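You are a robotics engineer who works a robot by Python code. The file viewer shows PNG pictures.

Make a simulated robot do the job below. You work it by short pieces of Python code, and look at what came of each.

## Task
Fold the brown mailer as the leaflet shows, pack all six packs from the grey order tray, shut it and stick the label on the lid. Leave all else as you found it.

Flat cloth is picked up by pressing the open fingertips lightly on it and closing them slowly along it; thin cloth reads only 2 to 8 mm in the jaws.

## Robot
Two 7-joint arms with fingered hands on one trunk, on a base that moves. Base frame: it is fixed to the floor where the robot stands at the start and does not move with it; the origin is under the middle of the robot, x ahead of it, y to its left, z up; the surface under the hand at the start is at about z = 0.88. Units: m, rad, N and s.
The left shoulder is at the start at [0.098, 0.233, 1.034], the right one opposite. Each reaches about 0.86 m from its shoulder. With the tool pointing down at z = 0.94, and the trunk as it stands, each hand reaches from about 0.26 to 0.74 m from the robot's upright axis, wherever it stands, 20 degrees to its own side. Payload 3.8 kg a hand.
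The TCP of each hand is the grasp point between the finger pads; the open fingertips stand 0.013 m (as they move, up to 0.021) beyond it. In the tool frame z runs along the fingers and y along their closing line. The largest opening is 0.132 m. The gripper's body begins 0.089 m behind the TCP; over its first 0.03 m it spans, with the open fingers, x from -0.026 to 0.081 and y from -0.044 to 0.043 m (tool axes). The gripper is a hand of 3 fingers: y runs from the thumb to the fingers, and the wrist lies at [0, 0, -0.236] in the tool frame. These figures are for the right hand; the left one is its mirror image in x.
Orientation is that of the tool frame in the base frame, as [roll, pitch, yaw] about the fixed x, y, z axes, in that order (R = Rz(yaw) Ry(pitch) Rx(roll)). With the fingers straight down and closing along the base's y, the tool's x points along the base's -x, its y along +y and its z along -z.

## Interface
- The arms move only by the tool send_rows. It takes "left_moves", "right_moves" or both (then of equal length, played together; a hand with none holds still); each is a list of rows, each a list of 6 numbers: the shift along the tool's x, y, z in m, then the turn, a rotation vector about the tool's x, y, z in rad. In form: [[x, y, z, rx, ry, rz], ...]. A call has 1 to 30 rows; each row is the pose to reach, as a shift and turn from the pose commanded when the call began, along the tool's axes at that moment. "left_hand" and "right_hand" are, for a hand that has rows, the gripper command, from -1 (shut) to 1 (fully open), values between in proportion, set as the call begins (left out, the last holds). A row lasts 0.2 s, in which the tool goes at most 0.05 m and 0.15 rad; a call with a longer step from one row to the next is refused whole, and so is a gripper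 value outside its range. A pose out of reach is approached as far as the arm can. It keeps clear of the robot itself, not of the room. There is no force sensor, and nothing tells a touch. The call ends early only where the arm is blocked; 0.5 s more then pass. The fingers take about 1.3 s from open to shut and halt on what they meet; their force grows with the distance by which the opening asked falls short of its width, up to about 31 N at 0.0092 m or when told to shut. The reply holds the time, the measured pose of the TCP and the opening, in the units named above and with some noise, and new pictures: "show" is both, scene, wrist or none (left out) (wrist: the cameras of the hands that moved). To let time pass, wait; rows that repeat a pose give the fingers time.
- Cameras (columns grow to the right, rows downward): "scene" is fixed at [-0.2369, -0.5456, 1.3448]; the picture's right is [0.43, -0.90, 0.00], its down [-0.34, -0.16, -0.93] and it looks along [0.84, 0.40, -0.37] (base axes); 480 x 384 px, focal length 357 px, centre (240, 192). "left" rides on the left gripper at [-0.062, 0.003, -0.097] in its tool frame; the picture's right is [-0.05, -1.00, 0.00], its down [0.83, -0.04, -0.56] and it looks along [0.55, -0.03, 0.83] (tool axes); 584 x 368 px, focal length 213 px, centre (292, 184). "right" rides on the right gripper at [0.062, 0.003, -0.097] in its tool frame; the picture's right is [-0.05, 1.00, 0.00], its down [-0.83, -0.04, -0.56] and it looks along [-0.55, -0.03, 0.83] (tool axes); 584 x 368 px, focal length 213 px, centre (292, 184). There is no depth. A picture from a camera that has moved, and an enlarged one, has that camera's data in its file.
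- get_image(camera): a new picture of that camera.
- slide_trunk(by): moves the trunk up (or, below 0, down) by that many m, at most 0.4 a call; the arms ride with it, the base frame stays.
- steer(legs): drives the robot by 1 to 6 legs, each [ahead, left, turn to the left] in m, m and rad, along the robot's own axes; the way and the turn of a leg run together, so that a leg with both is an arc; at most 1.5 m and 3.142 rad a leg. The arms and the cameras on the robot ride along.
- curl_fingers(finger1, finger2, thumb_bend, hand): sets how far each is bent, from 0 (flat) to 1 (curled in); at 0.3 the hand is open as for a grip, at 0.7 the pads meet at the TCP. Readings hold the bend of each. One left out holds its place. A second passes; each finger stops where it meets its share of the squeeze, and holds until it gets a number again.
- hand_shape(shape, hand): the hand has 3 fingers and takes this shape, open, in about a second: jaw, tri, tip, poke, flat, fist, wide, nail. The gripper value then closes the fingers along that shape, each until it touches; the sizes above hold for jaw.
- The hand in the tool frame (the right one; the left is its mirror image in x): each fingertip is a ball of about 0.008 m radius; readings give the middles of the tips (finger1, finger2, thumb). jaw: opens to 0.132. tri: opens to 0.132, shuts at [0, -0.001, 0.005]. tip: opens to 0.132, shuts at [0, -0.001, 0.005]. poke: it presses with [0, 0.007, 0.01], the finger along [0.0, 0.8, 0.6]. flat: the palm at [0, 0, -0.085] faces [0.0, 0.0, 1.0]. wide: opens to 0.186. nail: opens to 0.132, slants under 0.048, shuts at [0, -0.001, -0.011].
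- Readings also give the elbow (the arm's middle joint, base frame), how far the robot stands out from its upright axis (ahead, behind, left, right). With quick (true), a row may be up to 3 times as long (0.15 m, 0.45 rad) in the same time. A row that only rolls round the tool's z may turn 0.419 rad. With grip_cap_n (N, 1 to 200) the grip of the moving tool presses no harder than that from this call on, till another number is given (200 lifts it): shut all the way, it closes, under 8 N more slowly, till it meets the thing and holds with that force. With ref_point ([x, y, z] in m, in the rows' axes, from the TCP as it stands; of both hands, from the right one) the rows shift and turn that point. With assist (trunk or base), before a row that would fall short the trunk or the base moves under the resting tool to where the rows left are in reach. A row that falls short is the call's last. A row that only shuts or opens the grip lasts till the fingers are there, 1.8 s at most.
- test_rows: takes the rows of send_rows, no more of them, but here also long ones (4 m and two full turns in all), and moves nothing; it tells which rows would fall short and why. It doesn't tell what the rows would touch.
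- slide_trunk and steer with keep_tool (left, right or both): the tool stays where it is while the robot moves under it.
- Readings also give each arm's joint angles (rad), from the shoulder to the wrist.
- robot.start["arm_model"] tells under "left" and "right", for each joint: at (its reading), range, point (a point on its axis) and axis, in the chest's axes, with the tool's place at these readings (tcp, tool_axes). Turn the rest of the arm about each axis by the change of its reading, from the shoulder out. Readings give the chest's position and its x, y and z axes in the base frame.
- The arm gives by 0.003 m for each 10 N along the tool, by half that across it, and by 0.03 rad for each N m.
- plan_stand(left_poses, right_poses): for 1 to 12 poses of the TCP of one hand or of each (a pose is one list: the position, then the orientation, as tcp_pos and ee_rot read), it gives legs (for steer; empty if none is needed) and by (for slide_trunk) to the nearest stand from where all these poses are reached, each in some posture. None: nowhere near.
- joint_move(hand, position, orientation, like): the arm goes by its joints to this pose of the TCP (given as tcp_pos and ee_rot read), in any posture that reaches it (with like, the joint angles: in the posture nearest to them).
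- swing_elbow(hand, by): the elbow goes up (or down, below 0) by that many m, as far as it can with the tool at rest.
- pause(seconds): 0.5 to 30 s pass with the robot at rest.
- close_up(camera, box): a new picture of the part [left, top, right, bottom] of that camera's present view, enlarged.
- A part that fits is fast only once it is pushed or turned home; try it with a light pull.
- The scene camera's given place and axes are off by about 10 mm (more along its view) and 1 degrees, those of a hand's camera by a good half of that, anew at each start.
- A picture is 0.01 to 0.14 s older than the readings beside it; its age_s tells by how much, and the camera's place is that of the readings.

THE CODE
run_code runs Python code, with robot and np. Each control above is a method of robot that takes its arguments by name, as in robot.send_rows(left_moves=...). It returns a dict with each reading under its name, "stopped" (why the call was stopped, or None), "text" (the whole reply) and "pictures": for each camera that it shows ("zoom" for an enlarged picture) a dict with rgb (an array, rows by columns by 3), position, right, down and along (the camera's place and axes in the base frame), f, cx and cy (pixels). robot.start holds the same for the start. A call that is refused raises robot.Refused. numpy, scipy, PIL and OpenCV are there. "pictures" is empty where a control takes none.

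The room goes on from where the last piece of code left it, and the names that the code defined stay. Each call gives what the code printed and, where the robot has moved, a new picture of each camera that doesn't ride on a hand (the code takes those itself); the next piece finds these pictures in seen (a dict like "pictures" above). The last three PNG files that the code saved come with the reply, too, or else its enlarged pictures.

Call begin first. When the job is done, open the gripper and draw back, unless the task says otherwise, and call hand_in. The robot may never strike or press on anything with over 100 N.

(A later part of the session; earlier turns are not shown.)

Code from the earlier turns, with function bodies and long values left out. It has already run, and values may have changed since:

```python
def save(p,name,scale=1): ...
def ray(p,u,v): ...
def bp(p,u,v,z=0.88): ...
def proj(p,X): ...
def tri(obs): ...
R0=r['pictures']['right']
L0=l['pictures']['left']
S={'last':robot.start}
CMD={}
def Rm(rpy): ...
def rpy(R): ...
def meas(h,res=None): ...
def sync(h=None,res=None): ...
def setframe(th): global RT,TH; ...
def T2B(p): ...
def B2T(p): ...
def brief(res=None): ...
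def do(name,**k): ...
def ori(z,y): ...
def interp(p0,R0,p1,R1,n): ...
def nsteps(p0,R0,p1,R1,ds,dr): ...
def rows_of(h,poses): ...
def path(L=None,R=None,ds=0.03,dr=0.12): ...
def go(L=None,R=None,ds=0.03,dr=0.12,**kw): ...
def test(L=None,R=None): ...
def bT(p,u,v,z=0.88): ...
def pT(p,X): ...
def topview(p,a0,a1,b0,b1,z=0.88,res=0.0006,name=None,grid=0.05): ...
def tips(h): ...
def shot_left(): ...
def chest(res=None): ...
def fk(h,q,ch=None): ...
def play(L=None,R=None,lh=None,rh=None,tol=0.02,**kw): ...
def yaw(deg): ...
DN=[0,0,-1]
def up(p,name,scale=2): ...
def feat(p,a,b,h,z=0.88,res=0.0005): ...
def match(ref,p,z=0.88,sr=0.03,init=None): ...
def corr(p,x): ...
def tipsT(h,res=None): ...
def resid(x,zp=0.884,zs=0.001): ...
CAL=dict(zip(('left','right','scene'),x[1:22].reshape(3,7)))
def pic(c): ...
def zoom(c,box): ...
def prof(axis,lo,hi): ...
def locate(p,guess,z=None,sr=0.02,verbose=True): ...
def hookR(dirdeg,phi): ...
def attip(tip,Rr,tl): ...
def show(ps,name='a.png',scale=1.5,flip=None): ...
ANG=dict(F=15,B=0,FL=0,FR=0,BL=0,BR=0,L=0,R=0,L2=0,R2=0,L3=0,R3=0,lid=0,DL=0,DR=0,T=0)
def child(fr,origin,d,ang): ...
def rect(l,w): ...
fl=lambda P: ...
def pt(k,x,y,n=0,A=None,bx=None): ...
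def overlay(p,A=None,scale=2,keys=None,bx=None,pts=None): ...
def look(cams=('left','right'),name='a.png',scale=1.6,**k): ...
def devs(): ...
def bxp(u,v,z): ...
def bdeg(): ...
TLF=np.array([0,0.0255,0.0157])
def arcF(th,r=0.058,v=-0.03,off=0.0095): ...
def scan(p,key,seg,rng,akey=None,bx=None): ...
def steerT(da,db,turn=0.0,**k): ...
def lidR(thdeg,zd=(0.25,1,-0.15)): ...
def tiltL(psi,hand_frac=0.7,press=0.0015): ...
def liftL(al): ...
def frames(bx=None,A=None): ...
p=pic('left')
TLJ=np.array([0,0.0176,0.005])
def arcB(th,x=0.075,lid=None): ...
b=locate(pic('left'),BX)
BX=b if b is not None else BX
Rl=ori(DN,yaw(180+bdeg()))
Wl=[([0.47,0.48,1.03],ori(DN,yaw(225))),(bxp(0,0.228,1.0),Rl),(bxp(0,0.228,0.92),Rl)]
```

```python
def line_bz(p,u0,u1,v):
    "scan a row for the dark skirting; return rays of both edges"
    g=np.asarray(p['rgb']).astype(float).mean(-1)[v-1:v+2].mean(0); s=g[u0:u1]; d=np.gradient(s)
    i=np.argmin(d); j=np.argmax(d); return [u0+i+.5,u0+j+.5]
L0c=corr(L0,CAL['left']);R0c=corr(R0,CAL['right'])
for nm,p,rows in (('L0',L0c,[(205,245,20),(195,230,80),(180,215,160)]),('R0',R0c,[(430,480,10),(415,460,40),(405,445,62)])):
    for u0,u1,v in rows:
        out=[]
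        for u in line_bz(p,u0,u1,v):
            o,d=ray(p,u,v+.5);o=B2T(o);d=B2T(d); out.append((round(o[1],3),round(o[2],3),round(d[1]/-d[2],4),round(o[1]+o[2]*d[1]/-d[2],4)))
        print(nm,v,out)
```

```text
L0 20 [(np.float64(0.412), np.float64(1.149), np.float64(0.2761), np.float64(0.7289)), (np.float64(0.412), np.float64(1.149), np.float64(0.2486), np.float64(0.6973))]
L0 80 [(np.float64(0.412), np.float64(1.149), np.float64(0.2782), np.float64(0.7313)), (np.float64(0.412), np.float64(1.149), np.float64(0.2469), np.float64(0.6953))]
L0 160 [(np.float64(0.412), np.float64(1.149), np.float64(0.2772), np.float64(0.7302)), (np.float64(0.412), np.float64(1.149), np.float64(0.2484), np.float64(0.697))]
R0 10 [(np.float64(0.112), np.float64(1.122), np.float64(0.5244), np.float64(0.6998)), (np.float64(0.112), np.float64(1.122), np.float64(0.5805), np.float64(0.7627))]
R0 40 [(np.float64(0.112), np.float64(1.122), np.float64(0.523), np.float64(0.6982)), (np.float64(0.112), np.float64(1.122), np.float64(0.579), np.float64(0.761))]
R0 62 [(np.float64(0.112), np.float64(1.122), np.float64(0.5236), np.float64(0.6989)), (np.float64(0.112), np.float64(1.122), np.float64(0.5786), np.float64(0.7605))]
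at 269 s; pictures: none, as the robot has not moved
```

```python
go(L=[(bxp(0,0.224,1.0),Rl)],ds=0.025,lh=0.8); brief()
if B2T(S['last']['left_elbow'])[1]<0.61:
    go(L=[(bxp(0,0.224,0.91),Rl)],ds=0.025)
    go(L=[(bxp(0,0.224,0.887),Rl)],ds=0.006); brief(); print(tips('left'))
ANG.update(B=52,lid=4)
look(('left','right'),scale=1.3)
```

```text
l T [0.4769 0.5934 0.9994] z [-0. -0. -1.] y [-1. -0.  0.] w 0.1196 elb [0.185 0.529 1.238] q [1.686, 0.941, -1.473, 0.826, -1.353, 1.552, -0.11]
r T [0.6423 0.2682 1.0081] z [ 0.2   0.97 -0.15] y [ 0.84 -0.25 -0.48] w 0.0217 elb [ 0.406 -0.193  1.027] q [0.995, 0.635, -0.688, 1.319, 1.96, -0.457, 1.091]
dev left [0.0009 0.0017 0.0071] 0.005
l T [0.4768 0.5946 0.8941] z [ 0.  0. -1.] y [-1.   -0.01 -0.  ] w 0.119 elb [0.189 0.526 1.182] q [1.52, 0.867, -1.482, 0.787, -1.382, 1.375, -0.12]
r T [0.6408 0.2678 1.0079] z [ 0.2   0.97 -0.15] y [ 0.84 -0.25 -0.48] w 0.0214 elb [ 0.407 -0.192  1.024] q [0.993, 0.632, -0.686, 1.314, 1.963, -0.459, 1.084]
[[-0.0118  0.0688  0.0055]
 [ 0.0122  0.0691  0.0043]
 [ 0.0002 -0.0691  0.0045]]
at 273 s; pictures: scene, a.png
```

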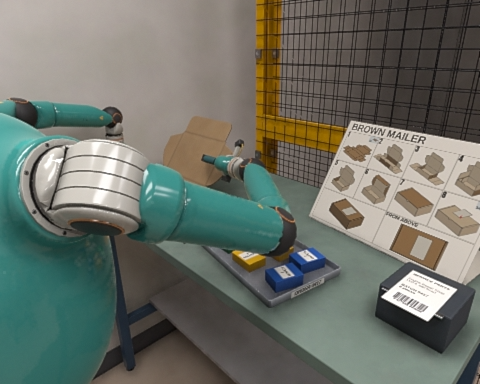

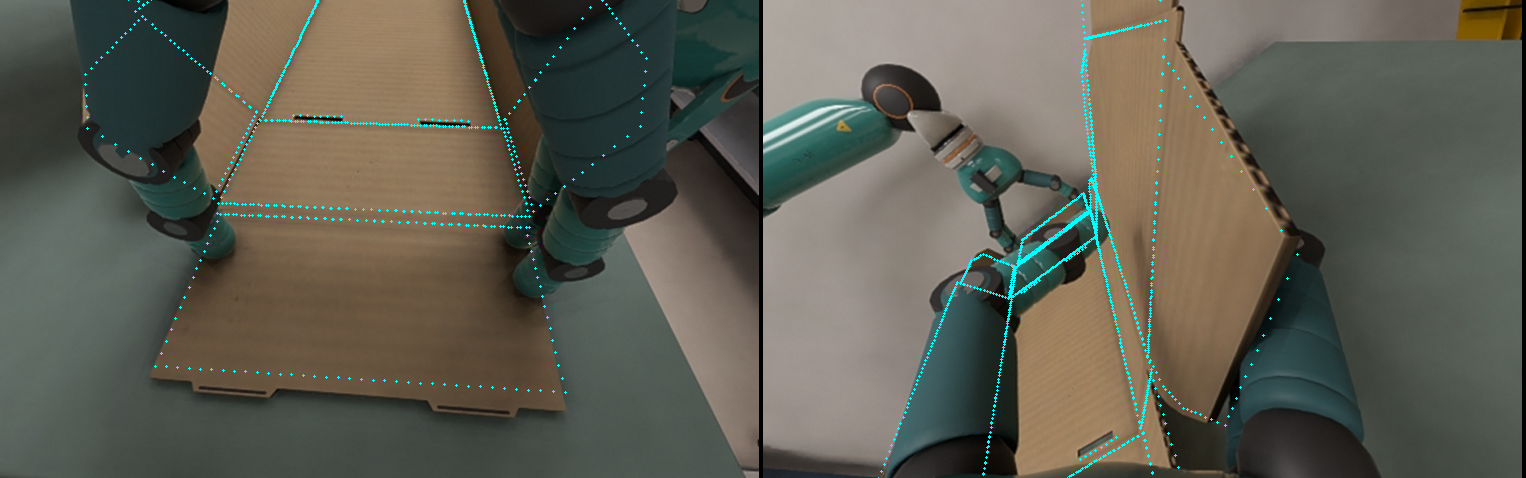

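```python
def arcB(th,x=0.075,lid=None):
    lid=min(8,max(0,(th-40)*0.15)) if lid is None else lid
    yz=0.2-0.15*np.clip((th-52)/30,0,1)
    return attip(pt('lid',x,-0.099,-0.0095,A={'B':th,'lid':lid}),lidR(th+lid,(yz,1,-0.12)),TLJ)
for t0,t1 in ((53,83),(86,110)):
    go(R=[arcB(t) for t in range(t0,t1+1,3)],ds=0.02); print(t1,*devs(),tips('right')[0])
brief()
ANG.update(B=110,lid=8)
look(('left','right'),scale=1.3)
```

```text
83 dL [0.0009 0.0013 0.0075] dR [ 0.0003  0.0015 -0.0011] [0.0123 0.0181 0.0056]
110 dL [0.0011 0.0001 0.009 ] dR [-0.0005  0.0012  0.0019] [0.0116 0.0191 0.0063]
l T [0.477 0.593 0.896] z [-0. -0. -1.] y [-1. -0.  0.] w 0.1179 elb [0.191 0.527 1.18 ] q [1.524, 0.866, -1.482, 0.784, -1.382, 1.381, -0.127]
r T [0.4898 0.2662 1.0141] z [ 0.05  0.99 -0.12] y [0.88 0.01 0.47] w 0.0207 elb [ 0.377 -0.245  1.   ] q [0.815, 0.726, -0.726, 1.813, 1.623, -0.379, 0.457]
at 278 s; pictures: scene, a.png
```

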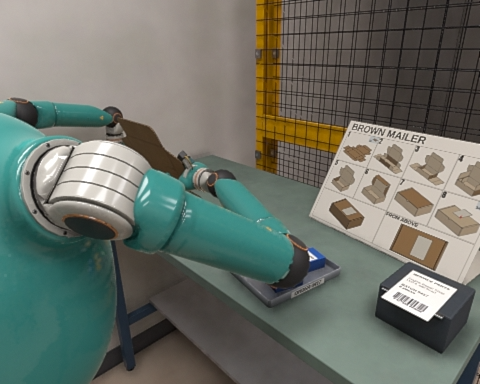

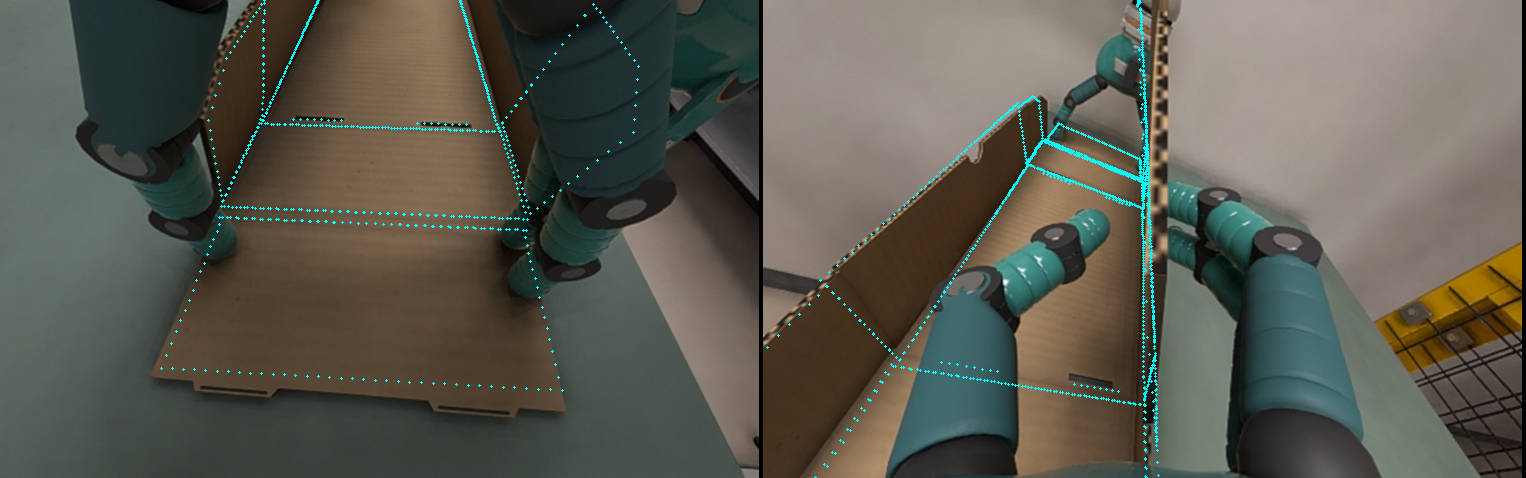

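```python
res=do('swing_elbow',hand='right',by=0.12); print(*devs()); brief()
go(R=[arcB(t) for t in (113,116,119,122,125,128,131,132)],ds=0.02); print(*devs(),tips('right')[0])
brief(); do('pause',seconds=1)
ANG.update(B=132,lid=8)
look(('left','right'),scale=1.3)
```

```text
dL [0.0013 0.     0.009 ] dR [-0.0004  0.0011  0.0015]
l T [0.4771 0.5929 0.896 ] z [-0. -0. -1.] y [-1. -0.  0.] w 0.1173 elb [0.191 0.527 1.18 ] q [1.524, 0.864, -1.482, 0.782, -1.382, 1.382, -0.127]
r T [0.4899 0.2661 1.0137] z [ 0.05  0.99 -0.12] y [0.88 0.01 0.47] w 0.0212 elb [ 0.418 -0.257  1.084] q [1.087, 0.916, -1.136, 1.824, 2.724, -0.072, -0.422]
dL [0.0016 0.0001 0.0094] dR [-0.0007  0.0019 -0.0011] [0.0121 0.0179 0.0059]
l T [0.4774 0.5931 0.8964] z [-0. -0. -1.] y [-1. -0.  0.] w 0.1188 elb [0.194 0.525 1.18 ] q [1.525, 0.862, -1.482, 0.777, -1.381, 1.384, -0.129]
r T [0.4457 0.2657 0.9766] z [ 0.05  0.99 -0.12] y [0.65 0.06 0.76] w 0.0219 elb [ 0.404 -0.26   1.057] q [1.002, 0.89, -1.173, 1.922, 2.457, 0.037, -0.637]
at 284 s; pictures: scene, a.png
```

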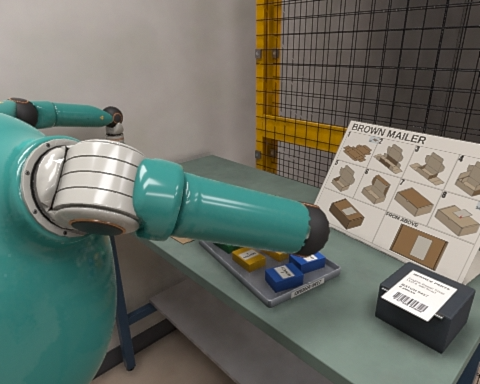

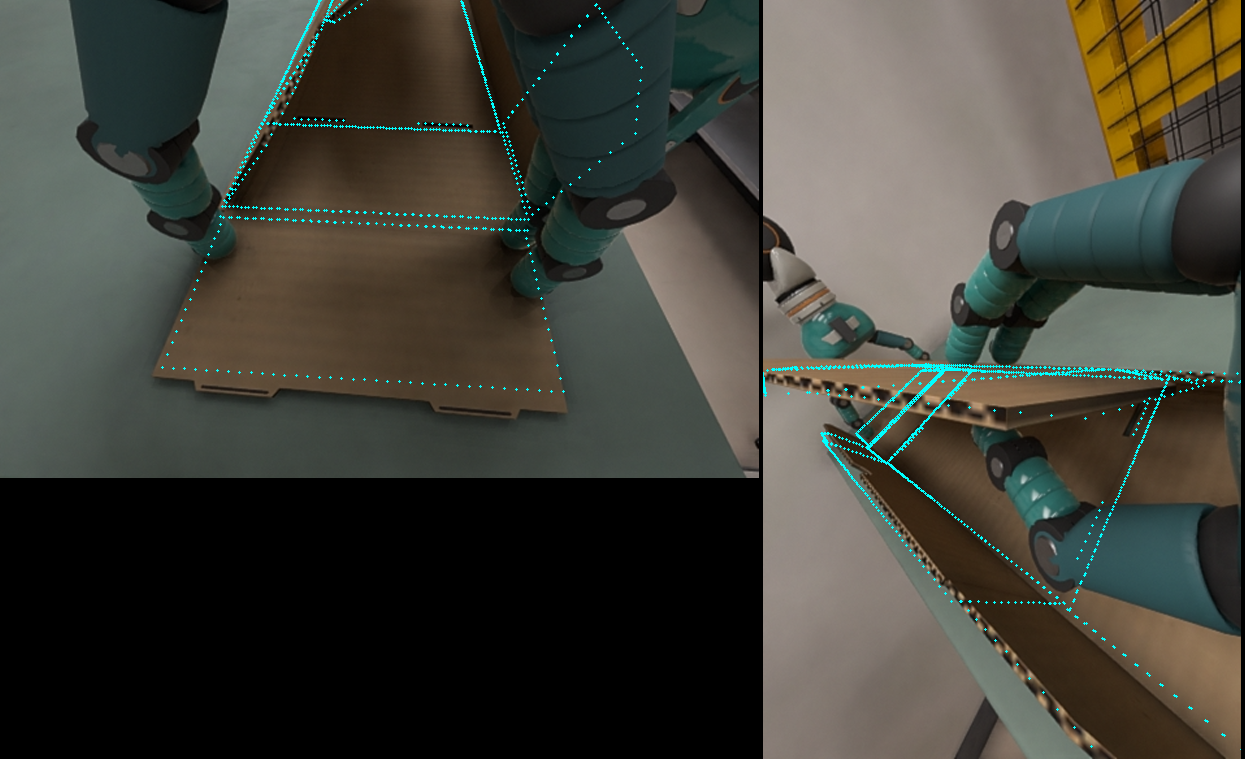

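```python
go(R=[arcB(t,lid=8*(t-92)/40) for t in range(128,91,-4)],ds=0.02,rh=-0.45); print(*devs(),tips('right')[0])
ANG.update(B=92,lid=0)
look(('left','right'),scale=1.3); brief()
```

```text
dL [ 0.0024 -0.0014  0.0072] dR [-0.001   0.002  -0.0009] [0.0128 0.027  0.0048]
l T [0.4783 0.5916 0.8942] z [-0.01  0.   -1.  ] y [-1.   -0.01  0.01] w 0.1187 elb [0.191 0.523 1.181] q [1.525, 0.859, -1.485, 0.775, -1.384, 1.386, -0.124]
r T [0.5431 0.2685 1.0277] z [ 0.05  0.99 -0.12] y [ 1.   -0.04  0.04] w 0.0379 elb [ 0.419 -0.242  1.069] q [1.063, 0.848, -0.976, 1.635, 2.391, -0.274, 0.335]
at 286 s; pictures: scene, a.png
```

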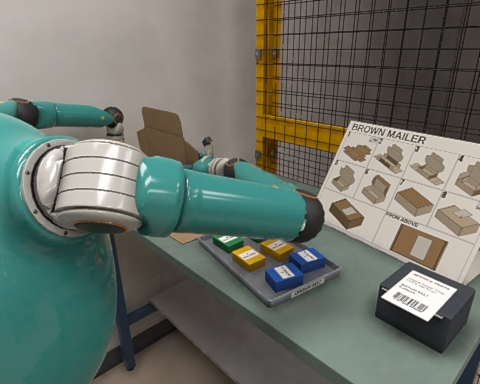

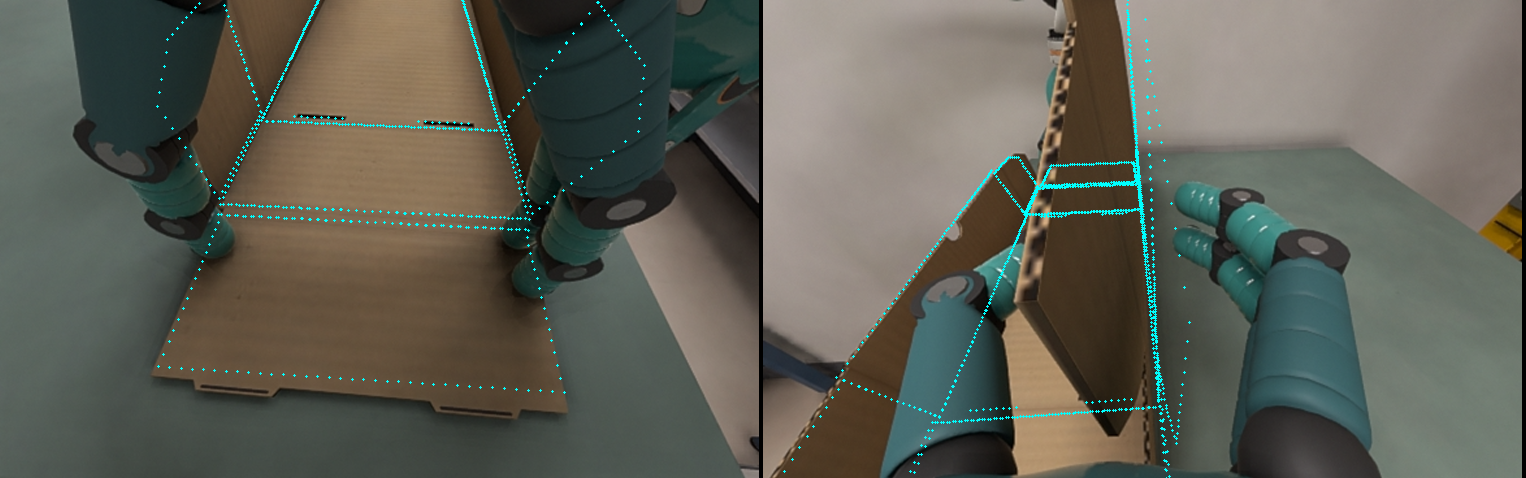

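```python
p,Rr=CMD['right']; pt0=B2T(p)
go(R=[(pt0+[-0.008,0,0],None),(pt0+[-0.012,-0.14,0.02],None)],ds=0.02,rh=0.0)
go(L=[(bxp(0,0.224,0.92),None),(bxp(0,0.224,1.0),None)],ds=0.025)
b=locate(pic('left'),BX); BX=b if b is not None else BX
ANG.update(B=92,lid=6)
look(('left','right'),scale=1.6); brief()
```

```text
box [0.4707 0.3722] -0.32 4 res 0.0007
l T [0.4778 0.5944 1.0008] z [ 0.  0. -1.] y [-1.   -0.01 -0.  ] w 0.1176 elb [0.187 0.531 1.235] q [1.677, 0.932, -1.457, 0.812, -1.367, 1.555, -0.112]
r T [0.5328 0.1283 1.0486] z [ 0.05  0.99 -0.12] y [ 1.   -0.05  0.04] w 0.0651 elb [ 0.356 -0.355  1.07 ] q [0.717, 1.129, -0.623, 1.869, 2.438, -0.471, 0.311]
at 290 s; pictures: scene, a.png
```

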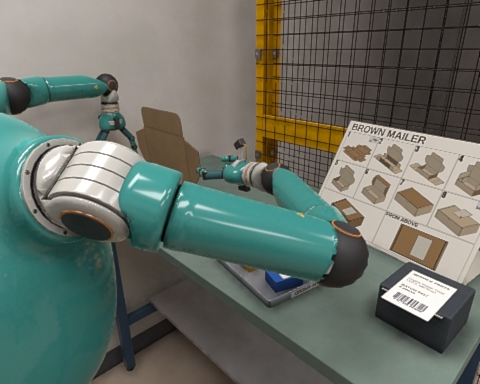

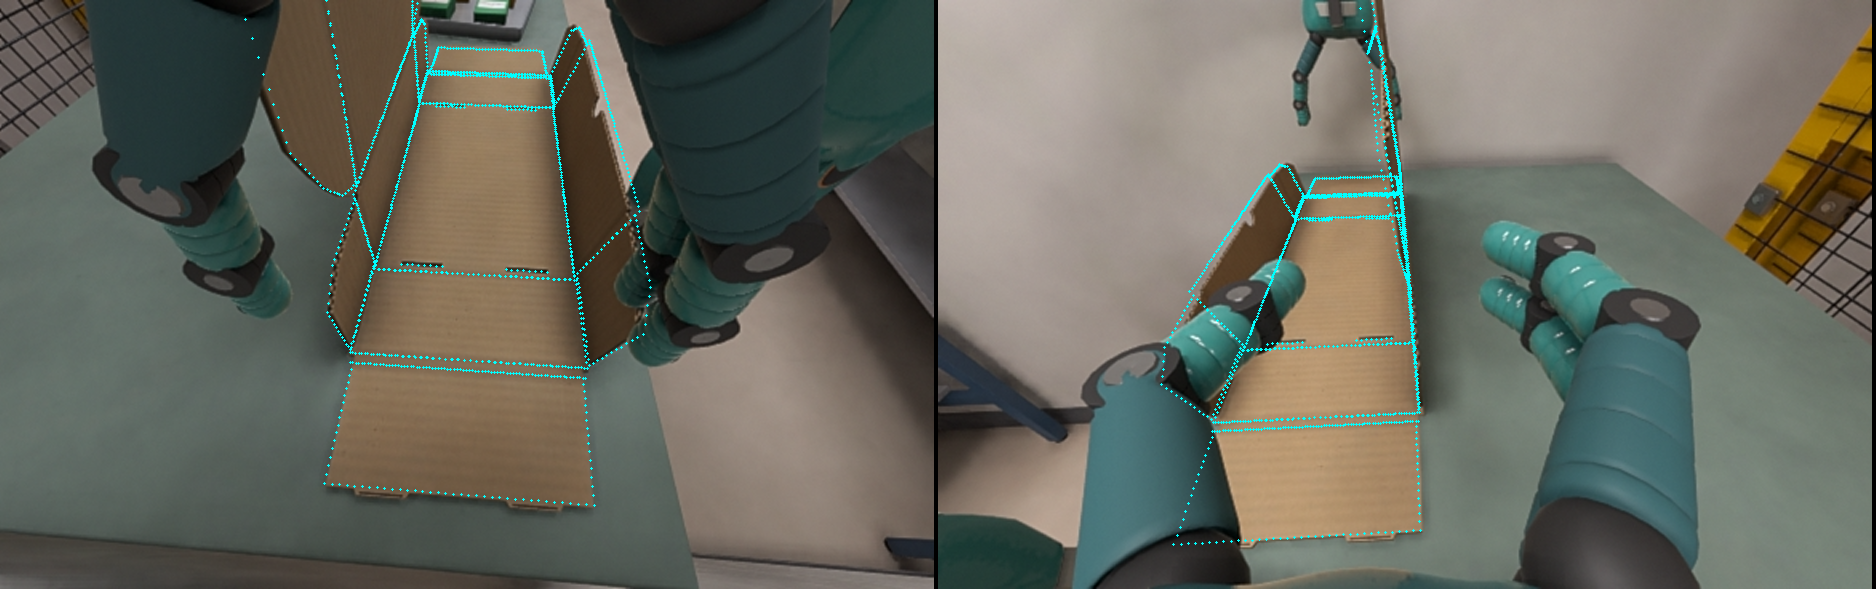

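```python
ANG.update(B=92,lid=4,F=76)
go(L=[(bxp(-0.02,0.22,1.02),None)],ds=0.025,lh=-0.3); play(L=[CMD['left']]*3)
go(L=[(bxp(-0.04,0.17,1.02),ori(DN,yaw(235))),(bxp(-0.02,0.035,1.02),ori(DN,yaw(270+bdeg())))],ds=0.025)
go(L=[(bxp(0.0,0.035,0.93),None)],ds=0.025,lh=1); play(L=[CMD['left']]*3)
go(L=[(bxp(0.0,0.035,0.888),None)],ds=0.008)
Rp=hookR(bdeg(),40)
W=[([0.47,0.12,1.06],ori([0.2,0.6,-0.7],[0.3,0.7,0.6])),([0.38,0.17,1.04],ori([0.35,0.2,-0.9],yaw(140))),attip(arcF(70)+[-0.03,0,0.04],Rp,TLF)]
print(test(R=W))
go(R=W[:2],ds=0.035); do('hand_shape',shape='flat',hand='right'); do('pause',seconds=1); print(tips('right'))
go(R=W[2],ds=0.03); brief()
b=locate(pic('left'),BX); BX=b if b is not None else BX
look(('left','right'),scale=1.3)
```

```text
dev left [0.0016 0.0014 0.006 ] 0.006
right hand would fall short: row 3 (row 3: the arm would meet the robot's body; short by 0.068 m and 2.059 rad; another posture of the arm reaches the last pose; with assist the robot looks for a place from which the rows are in reach)
right fingertips at the last pose, as now bent (base frame): [[0.407, 0.207, 0.972], [0.415, 0.229, 0.971], [0.47, 0.197, 1.025]]
[[ 0.0125  0.0239  0.0163]
 [-0.0115  0.0252  0.0156]
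 [ 0.      0.0214  0.0014]]
l T [0.4729 0.4086 0.8942] z [ 0. -0. -1.] y [-0.01 -1.    0.  ] w 0.131 elb [0.203 0.511 1.217] q [1.676, 0.843, -1.644, 1.356, -1.384, 1.248, 2.037]
r T [0.3411 0.3443 1.0015] z [ 0.65 -0.01 -0.76] y [-0.76  0.   -0.65] w 0.0001 elb [0.33  0.096 1.27 ] q [2.108, -0.003, -1.546, 1.459, 1.319, -1.66, -0.897]
box [0.4719 0.371 ] -0.32 2 res 0.0
at 310 s; pictures: scene, a.png
```

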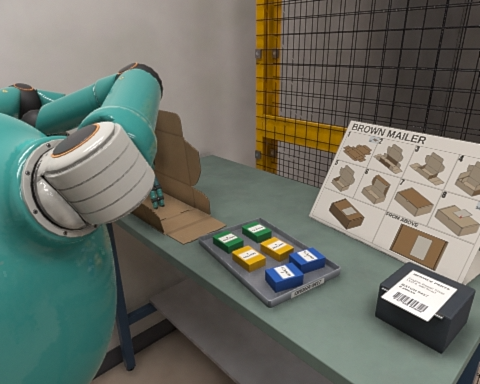

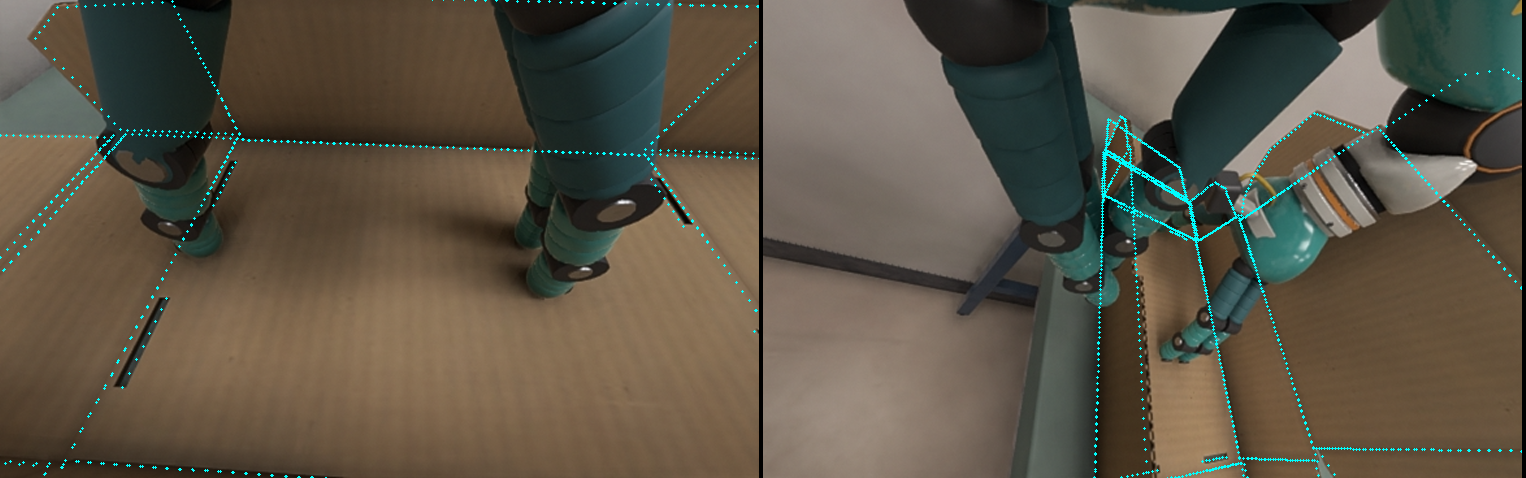

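```python
def frontang(p,lo=65,hi=110):
    rng=np.arange(lo,hi,1.); v=scan(p,'F',[(0.073,0.03),(0.073,0.12)],rng); i=np.nanargmax(np.diff(v)); return rng[i]-0.5
def pushF(th,back=72):
    go(R=[attip(arcF(t,v=-0.04),Rp,TLF) for t in list(np.arange(back,th,6))+[th]],ds=0.02); d=devs()
    go(R=[attip(arcF(t,v=-0.04),Rp,TLF) for t in np.arange(th-6,back-6,-6)],ds=0.02)
    print(th,'->',frontang(pic('right')),*d)
go(R=attip(arcF(68,v=-0.04),Rp,TLF),ds=0.02); print(frontang(pic('right')))
pushF(105); pushF(120)
```

```text
78.5
105 -> 82.5 dL [0.002  0.0014 0.0063] dR [-0.001   0.0012 -0.0012]
120 -> 84.5 dL [0.0013 0.0013 0.0067] dR [-0.0016  0.0016 -0.0001]
at 319 s; pictures: scene
```

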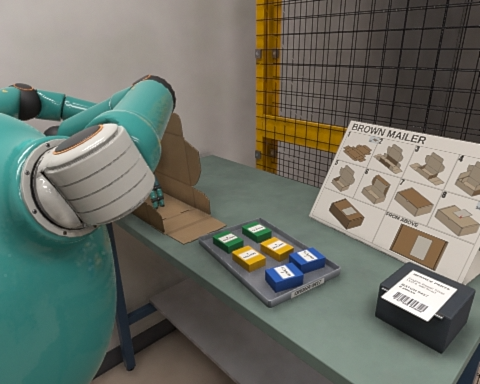

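```python
pushF(128,back=78)
go(R=attip(arcF(74,v=-0.04)+[-0.02,-0.03,0.07],Rp,TLF),ds=0.03)
ANG['F']=91
def spearR(az,phi):
    "flat hand, nail side leading toward azimuth az, leaning back by phi"
    d=np.array(yaw(az+bdeg())); ph=np.radians(phi); return ori(d*np.sin(ph)+np.array([0,0,-1])*np.cos(ph),d)
def earpose(key,e,Rr,r=0.056,h=0.028,extra=0.0):
    o,ex,ey,n=frames(A={key:e})[key]; s=1 if ey[2]>0 else -1
    xt=B2T(Rr[:,0]); 
    c=o+ex*r+ey*s*h; dn=-n; lead=xt*np.sign(xt@n)*0.012   # the fingertip nearer to the board
    if abs(xt@n)<0.05: lead=0*xt
    off=0.0095+extra+0.012*abs(xt@n)
    return attip(c+dn*off,Rr,TLF)
Re=spearR(90,40)
W=[([0.36,0.24,1.03],ori([0.3,0.3,-0.9],yaw(135))),(earpose('FR',-12,Re)[0]+[0,0,0.07],Re),earpose('FR',-12,Re),earpose('FR',60,Re),earpose('FR',128,Re)]
print(test(R=W)); print([w[0] for w in W])
```

```text
128 -> 89.5 dL [ 0.0024 -0.0012  0.0069] dR [-0.0029  0.0022  0.0003]
every row is in reach
right fingertips at the last pose, as now bent (base frame): [[0.501, 0.109, 0.907], [0.523, 0.101, 0.908], [0.508, 0.095, 0.917]]
[[0.36, 0.24, 1.03], array([0.3599, 0.1702, 0.9757]), array([0.3599, 0.1702, 0.9057]), array([0.4331, 0.1787, 0.9044]), array([0.4472, 0.2412, 0.9042])]
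at 324 s; pictures: scene
```

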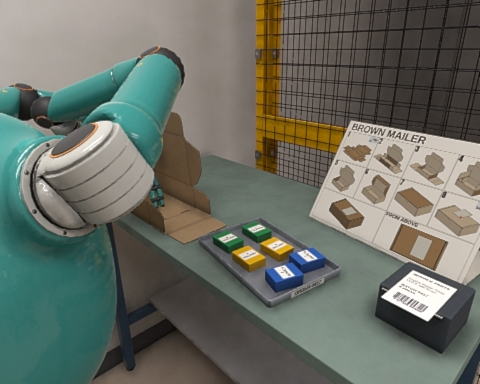

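```python
ANG['F']=90
go(R=W[:3],ds=0.03)
go(R=[earpose('FR',e,Re) for e in range(-6,65,7)],ds=0.02); print(*devs())
a=overlay(pic('right'),{'FR':64},1.3)
go(R=[earpose('FR',e,Re) for e in list(range(71,128,7))+[130]],ds=0.02); print(*devs())
b=overlay(pic('right'),{'FR':130},1.3)
show([a,b],'b.png',1)
go(R=[earpose('FR',e,Re) for e in range(123,70,-7)],ds=0.02)
ANG['FR']=90; look(('left','right'),scale=1.3)
```

```text
dL [ 0.0025 -0.0009  0.0065] dR [-0.0014 -0.0002 -0.001 ]
dL [ 0.0025 -0.0012  0.0068] dR [-0.0011 -0.0013 -0.0004]
at 338 s; pictures: scene, b.png, a.png
```

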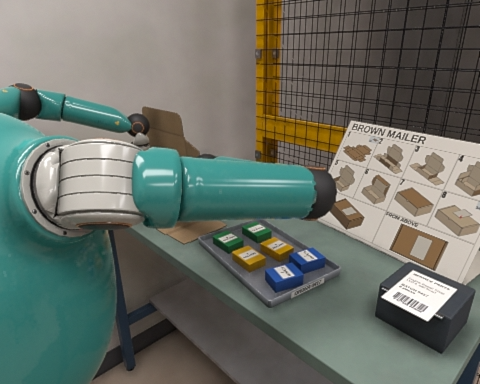

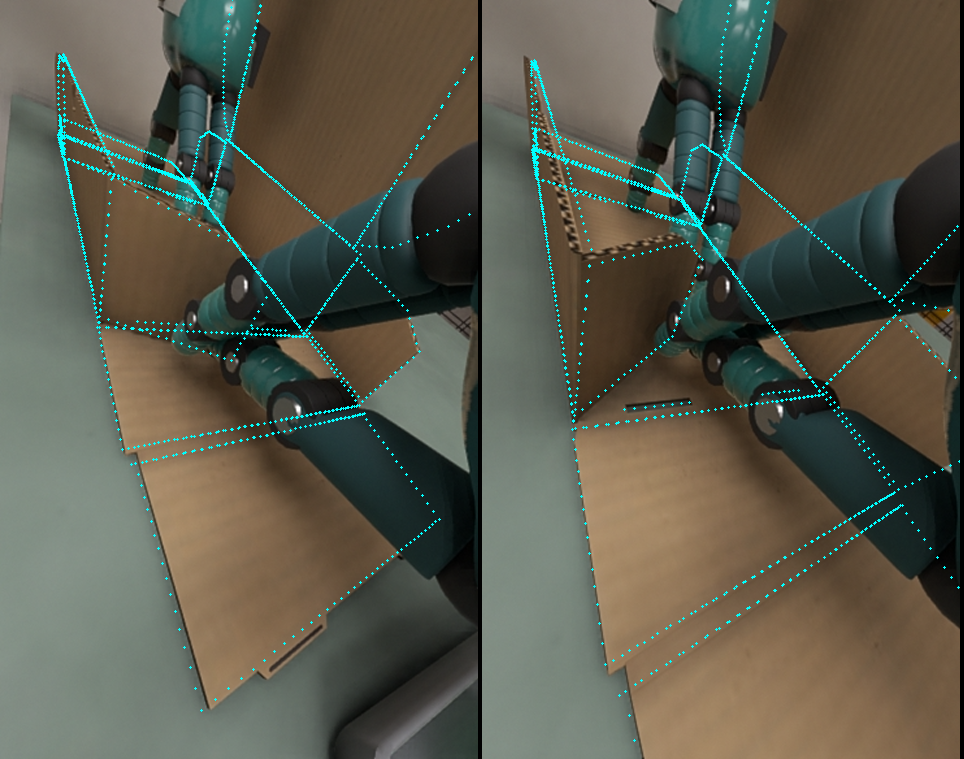

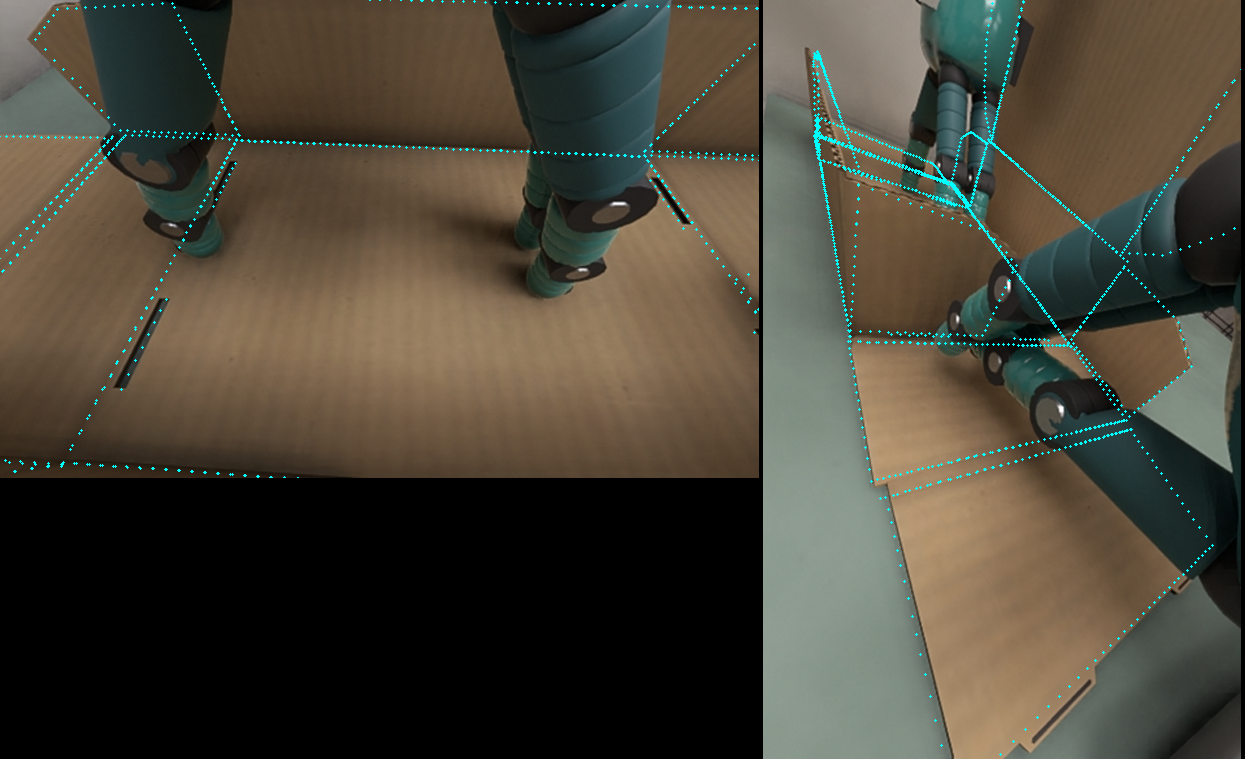

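```python
ANG['F']=87
W=[attip(bxp(0.0,-0.222,0.912),Re,TLF),attip(bxp(0.118,-0.222,0.912),Re,TLF),earpose('BR',-14,Re)]
print(test(R=W+[earpose('BR',130,Re)]))
go(R=W,ds=0.03)
go(R=[earpose('BR',e,Re) for e in range(-7,64,7)],ds=0.02); print(*devs())
a=overlay(pic('right'),{'BR':63},1.3)
go(R=[earpose('BR',e,Re) for e in list(range(70,128,7))+[129]],ds=0.02); print(*devs())
b=overlay(pic('right'),{'BR':129},1.3)
go(R=[earpose('BR',e,Re) for e in range(123,60,-7)],ds=0.02)
ANG['BR']=90
c=overlay(pic('right'),{},1.3)
show([a,b,c],'a.png',1)
```

```text
every row is in reach
right fingertips at the last pose, as now bent (base frame): [[0.546, 0.094, 0.906], [0.569, 0.086, 0.907], [0.554, 0.08, 0.916]]
dL [ 0.0025 -0.0009  0.0068] dR [-0.0006  0.0017 -0.0006]
dL [ 0.0024 -0.0009  0.007 ] dR [-0.001  -0.0004 -0.    ]
at 347 s; pictures: scene, a.png
```

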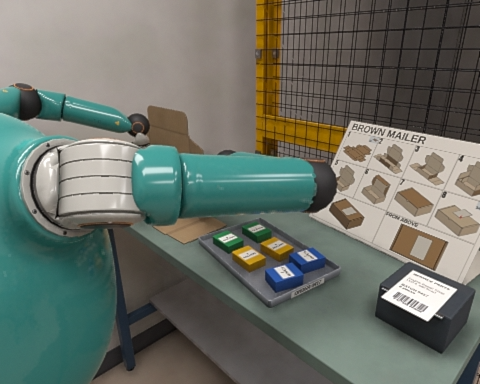

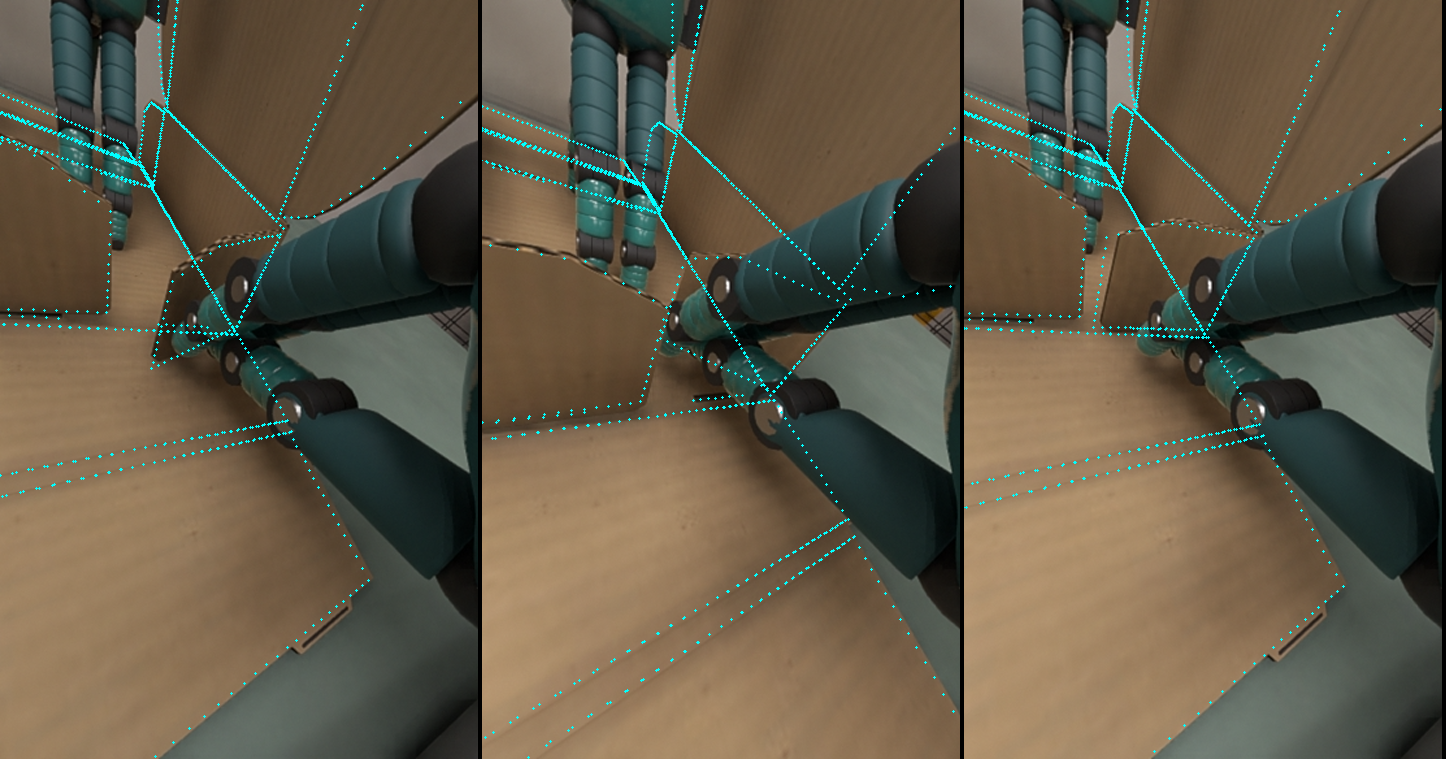

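```python
ANG.update(B=90,lid=3)
go(R=[attip(bxp(0.03,-0.21,0.95),Re,TLF),([0.40,0.13,1.0],ori([0.25,0.25,-0.93],yaw(135)))],ds=0.03)
do('hand_shape',shape='jaw',hand='right'); play(R=[CMD['right']]*5,rh=0.0); print(tips('right'))
go(L=[(bxp(0,0.035,0.902),None),(bxp(-0.04,0.0,0.902),ori(DN,yaw(274.6)))],ds=0.015)
a_new=0.405
go(L=[([a_new-0.0775+0.0145,0.371,0.902],None)],ds=0.01); brief()
go(L=[([a_new-0.01,0.38,0.91],None),([a_new-0.02,0.38,1.0],ori(DN,yaw(270)))],ds=0.025)
b=locate(pic('left'),[a_new,0.371,0]); BX=b if b is not None else BX
look(('left','right'),scale=1.3); brief()
```

```text
[[ 0.0121  0.0413  0.0064]
 [-0.0133  0.0409  0.0066]
 [ 0.0006 -0.0418  0.0041]]
l T [0.3422 0.3719 0.9032] z [ 0. -0. -1.] y [ 0.08 -1.    0.  ] w 0.1318 elb [0.14  0.56  1.252] q [1.716, 1.112, -1.703, 1.998, -1.518, 1.171, 2.513]
r T [0.3997 0.1314 0.9994] z [ 0.25  0.25 -0.93] y [-0.71  0.71  0.  ] w 0.0661 elb [ 0.441 -0.206  1.244] q [1.679, 0.969, -1.297, 2.292, 1.34, -1.37, -0.284]
box [0.4069 0.372 ] 0.82 2 res 0.0002
l T [0.3859 0.3821 0.9999] z [ 0. -0. -1.] y [-0. -1.  0.] w 0.1318 elb [0.144 0.547 1.291] q [1.866, 1.114, -1.607, 1.824, -1.304, 1.353, 2.265]
r T [0.4011 0.132  0.9997] z [ 0.25  0.25 -0.93] y [-0.71  0.71  0.  ] w 0.0661 elb [ 0.448 -0.208  1.24 ] q [1.684, 0.97, -1.293, 2.295, 1.342, -1.374, -0.284]
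at 359 s; pictures: scene, a.png
```

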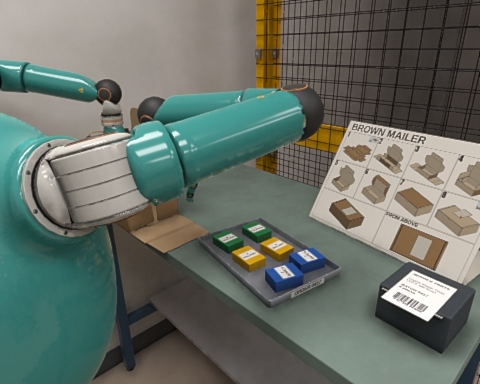

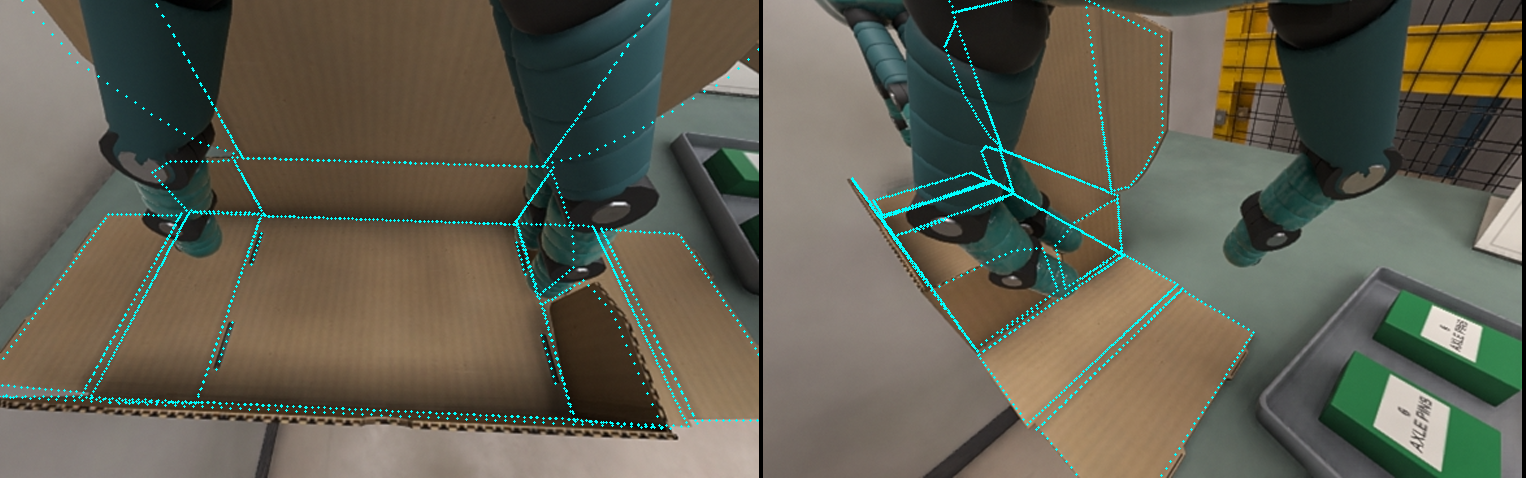

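```python
ANG.update(F=85,FR=87)
a_new=0.394
go(L=[([0.39,0.372,0.92],ori(DN,yaw(274.0))),([0.375,0.372,0.902],None)],ds=0.025)
go(L=[([a_new-0.0775+0.0145+0.002,0.372,0.902],None)],ds=0.008)
go(L=[([a_new,0.372,0.906],ori(DN,yaw(270)))],ds=0.02)
go(L=[([a_new,0.372,0.889],None)],ds=0.008)
b=locate(pic('left'),[a_new,0.372,0.01]); BX=b if b is not None else np.array([a_new,0.372,0.005])
TT=np.array([0,-0.042,0.004])
Rt=spearR(90,35)
W=[attip([0.335,0.06,0.95],Rt,TT),attip([0.334,0.065,0.862],Rt,TT),attip([0.334,0.108,0.862],Rt,TT)]
print(test(R=W))
go(R=W[0],ds=0.03); brief(); look(('right',),scale=1.6,pts=[[0.352,0.1,0.88],[0.352,0.0,0.88],[0.334,0.108,0.88]])
```

```text
dev left [-0.001   0.0014  0.0047] 0.003
box [0.3992 0.3691] 0.38 2 res 0.0008
every row is in reach
right fingertips at the last pose, as now bent (base frame): [[0.362, 0.059, 0.908], [0.385, 0.051, 0.908], [0.351, -0.01, 0.862]]
l T [0.3933 0.3733 0.8938] z [ 0.  0. -1.] y [-0. -1. -0.] w 0.1307 elb [0.171 0.542 1.241] q [1.707, 0.986, -1.695, 1.77, -1.468, 1.18, 2.32]
r T [0.3364 0.0927 0.9777] z [-0.01  0.58 -0.82] y [-0.    0.82  0.58] w 0.0658 elb [ 0.309 -0.199  0.92 ] q [0.583, 0.405, -0.168, 2.51, 1.122, -2.007, -0.007]
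at 367 s; pictures: scene, a.png
```

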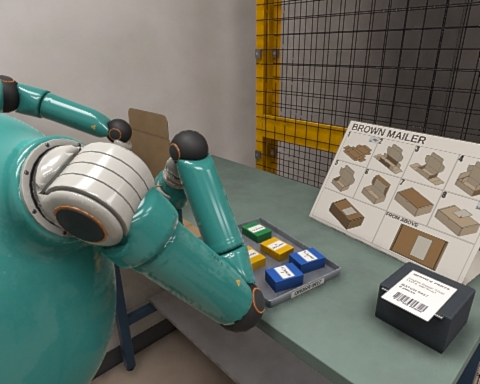

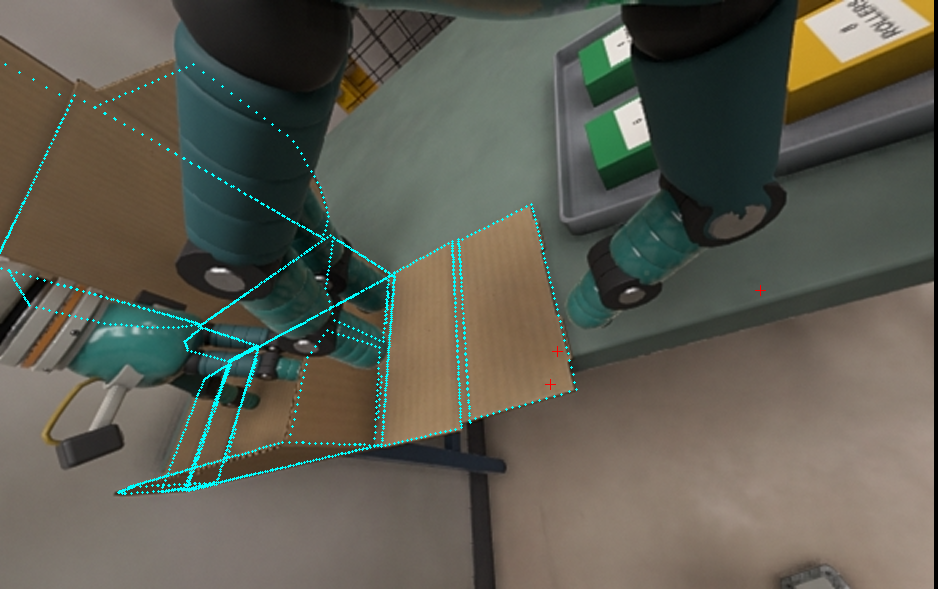

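```python
go(L=[([0.394,0.372,0.93],None),([0.39,0.372,1.03],None)],ds=0.03)
steerT(-0.06,0.0)
go(R=([0.36,0.11,1.0],None),ds=0.02); brief()
do('swing_elbow',hand='right',by=0.25); brief()
```

```text
robot T [-0.0401  0.0575] heading 19.8
l T [0.3309 0.3707 1.0292] z [-0.  0. -1.] y [-0. -1. -0.] w 0.1316 elb [0.087 0.543 1.301] q [1.901, 1.091, -1.566, 1.789, -1.265, 1.422, 2.272]
r T [0.3597 0.1107 1.0013] z [-0.01  0.57 -0.82] y [-0.    0.82  0.57] w 0.0658 elb [ 0.319 -0.252  1.004] q [0.801, 0.716, -0.286, 2.22, 1.314, -1.686, -0.052]
l T [0.3302 0.3721 1.0287] z [-0.  0. -1.] y [-0. -1. -0.] w 0.1316 elb [0.088 0.541 1.302] q [1.894, 1.087, -1.569, 1.785, -1.265, 1.419, 2.271]
r T [0.3595 0.1108 1.001 ] z [-0.01  0.57 -0.82] y [-0.    0.82  0.57] w 0.0658 elb [ 0.342 -0.32   1.254] q [1.6, 1.33, -1.424, 2.25, 1.644, -0.754, 0.026]
at 374 s; pictures: scene
```

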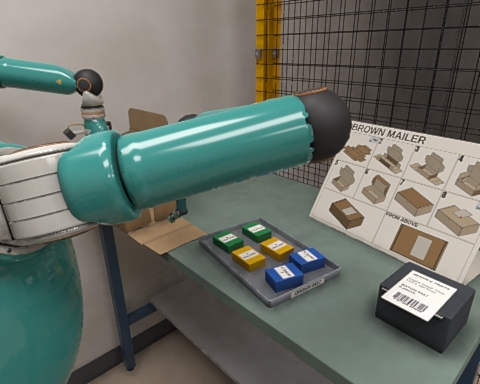

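```python
_play3=play
def play(L=None,R=None,**k):
    for h,P in (('left',L),('right',R)):
        if P:
            sh=fk(h,S['last'][h+'_joint angles'])[2][1]
            d=[np.linalg.norm(p-0.236*Rr[:,2]-sh) for p,Rr in P]
            if min(d)<0.27: raise RuntimeError('wrist too near shoulder %s %.3f'%(h,min(d)))
            if max(d)>0.615: print('note: far reach',h,round(max(d),3))
    ok=_play3(L,R,**k)
    e=B2T(S['last']['right_elbow']); e2=B2T(S['last']['left_elbow'])
    if e[2]<1.02 or e2[2]<1.02: print('WARN low elbow',e,e2)
    return ok
go(L=[([0.39,0.372,1.02],None)],ds=0.03)
b=locate(pic('left'),BX); BX=b if b is not None else BX
go(L=[(bxp(-0.003,0,0.92),None)],ds=0.03); go(L=[(bxp(-0.003,0,0.889),None)],ds=0.008)
W=[attip([0.333,0.06,0.95],Rt,TT),attip([0.332,0.062,0.90],Rt,TT),attip([0.332,0.065,0.863],Rt,TT),attip([0.333,0.108,0.863],Rt,TT)]
go(R=W[:2],ds=0.03); brief()
look(('right',),scale=2,pts=[[0.352,0.1,0.88],[0.352,0.0,0.88],[0.345,0.0,0.88],[0.345,0.0,0.865],[0.334,0.108,0.88]])
```

```text
box [0.4012 0.3709] 0.67 2 res 0.0014
dev left [-0.0017  0.      0.0059] 0.005
l T [0.3967 0.3708 0.8947] z [-0. -0. -1.] y [-0. -1.  0.] w 0.1307 elb [0.148 0.512 1.22 ] q [1.679, 0.836, -1.63, 1.477, -1.419, 1.243, 2.178]
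r T [0.3322 0.0946 0.928 ] z [ 0.    0.57 -0.82] y [-0.01  0.82  0.57] w 0.0658 elb [ 0.342 -0.325  1.222] q [1.463, 1.312, -1.525, 2.346, 1.286, -0.651, 0.213]
at 380 s; pictures: scene, a.png
```

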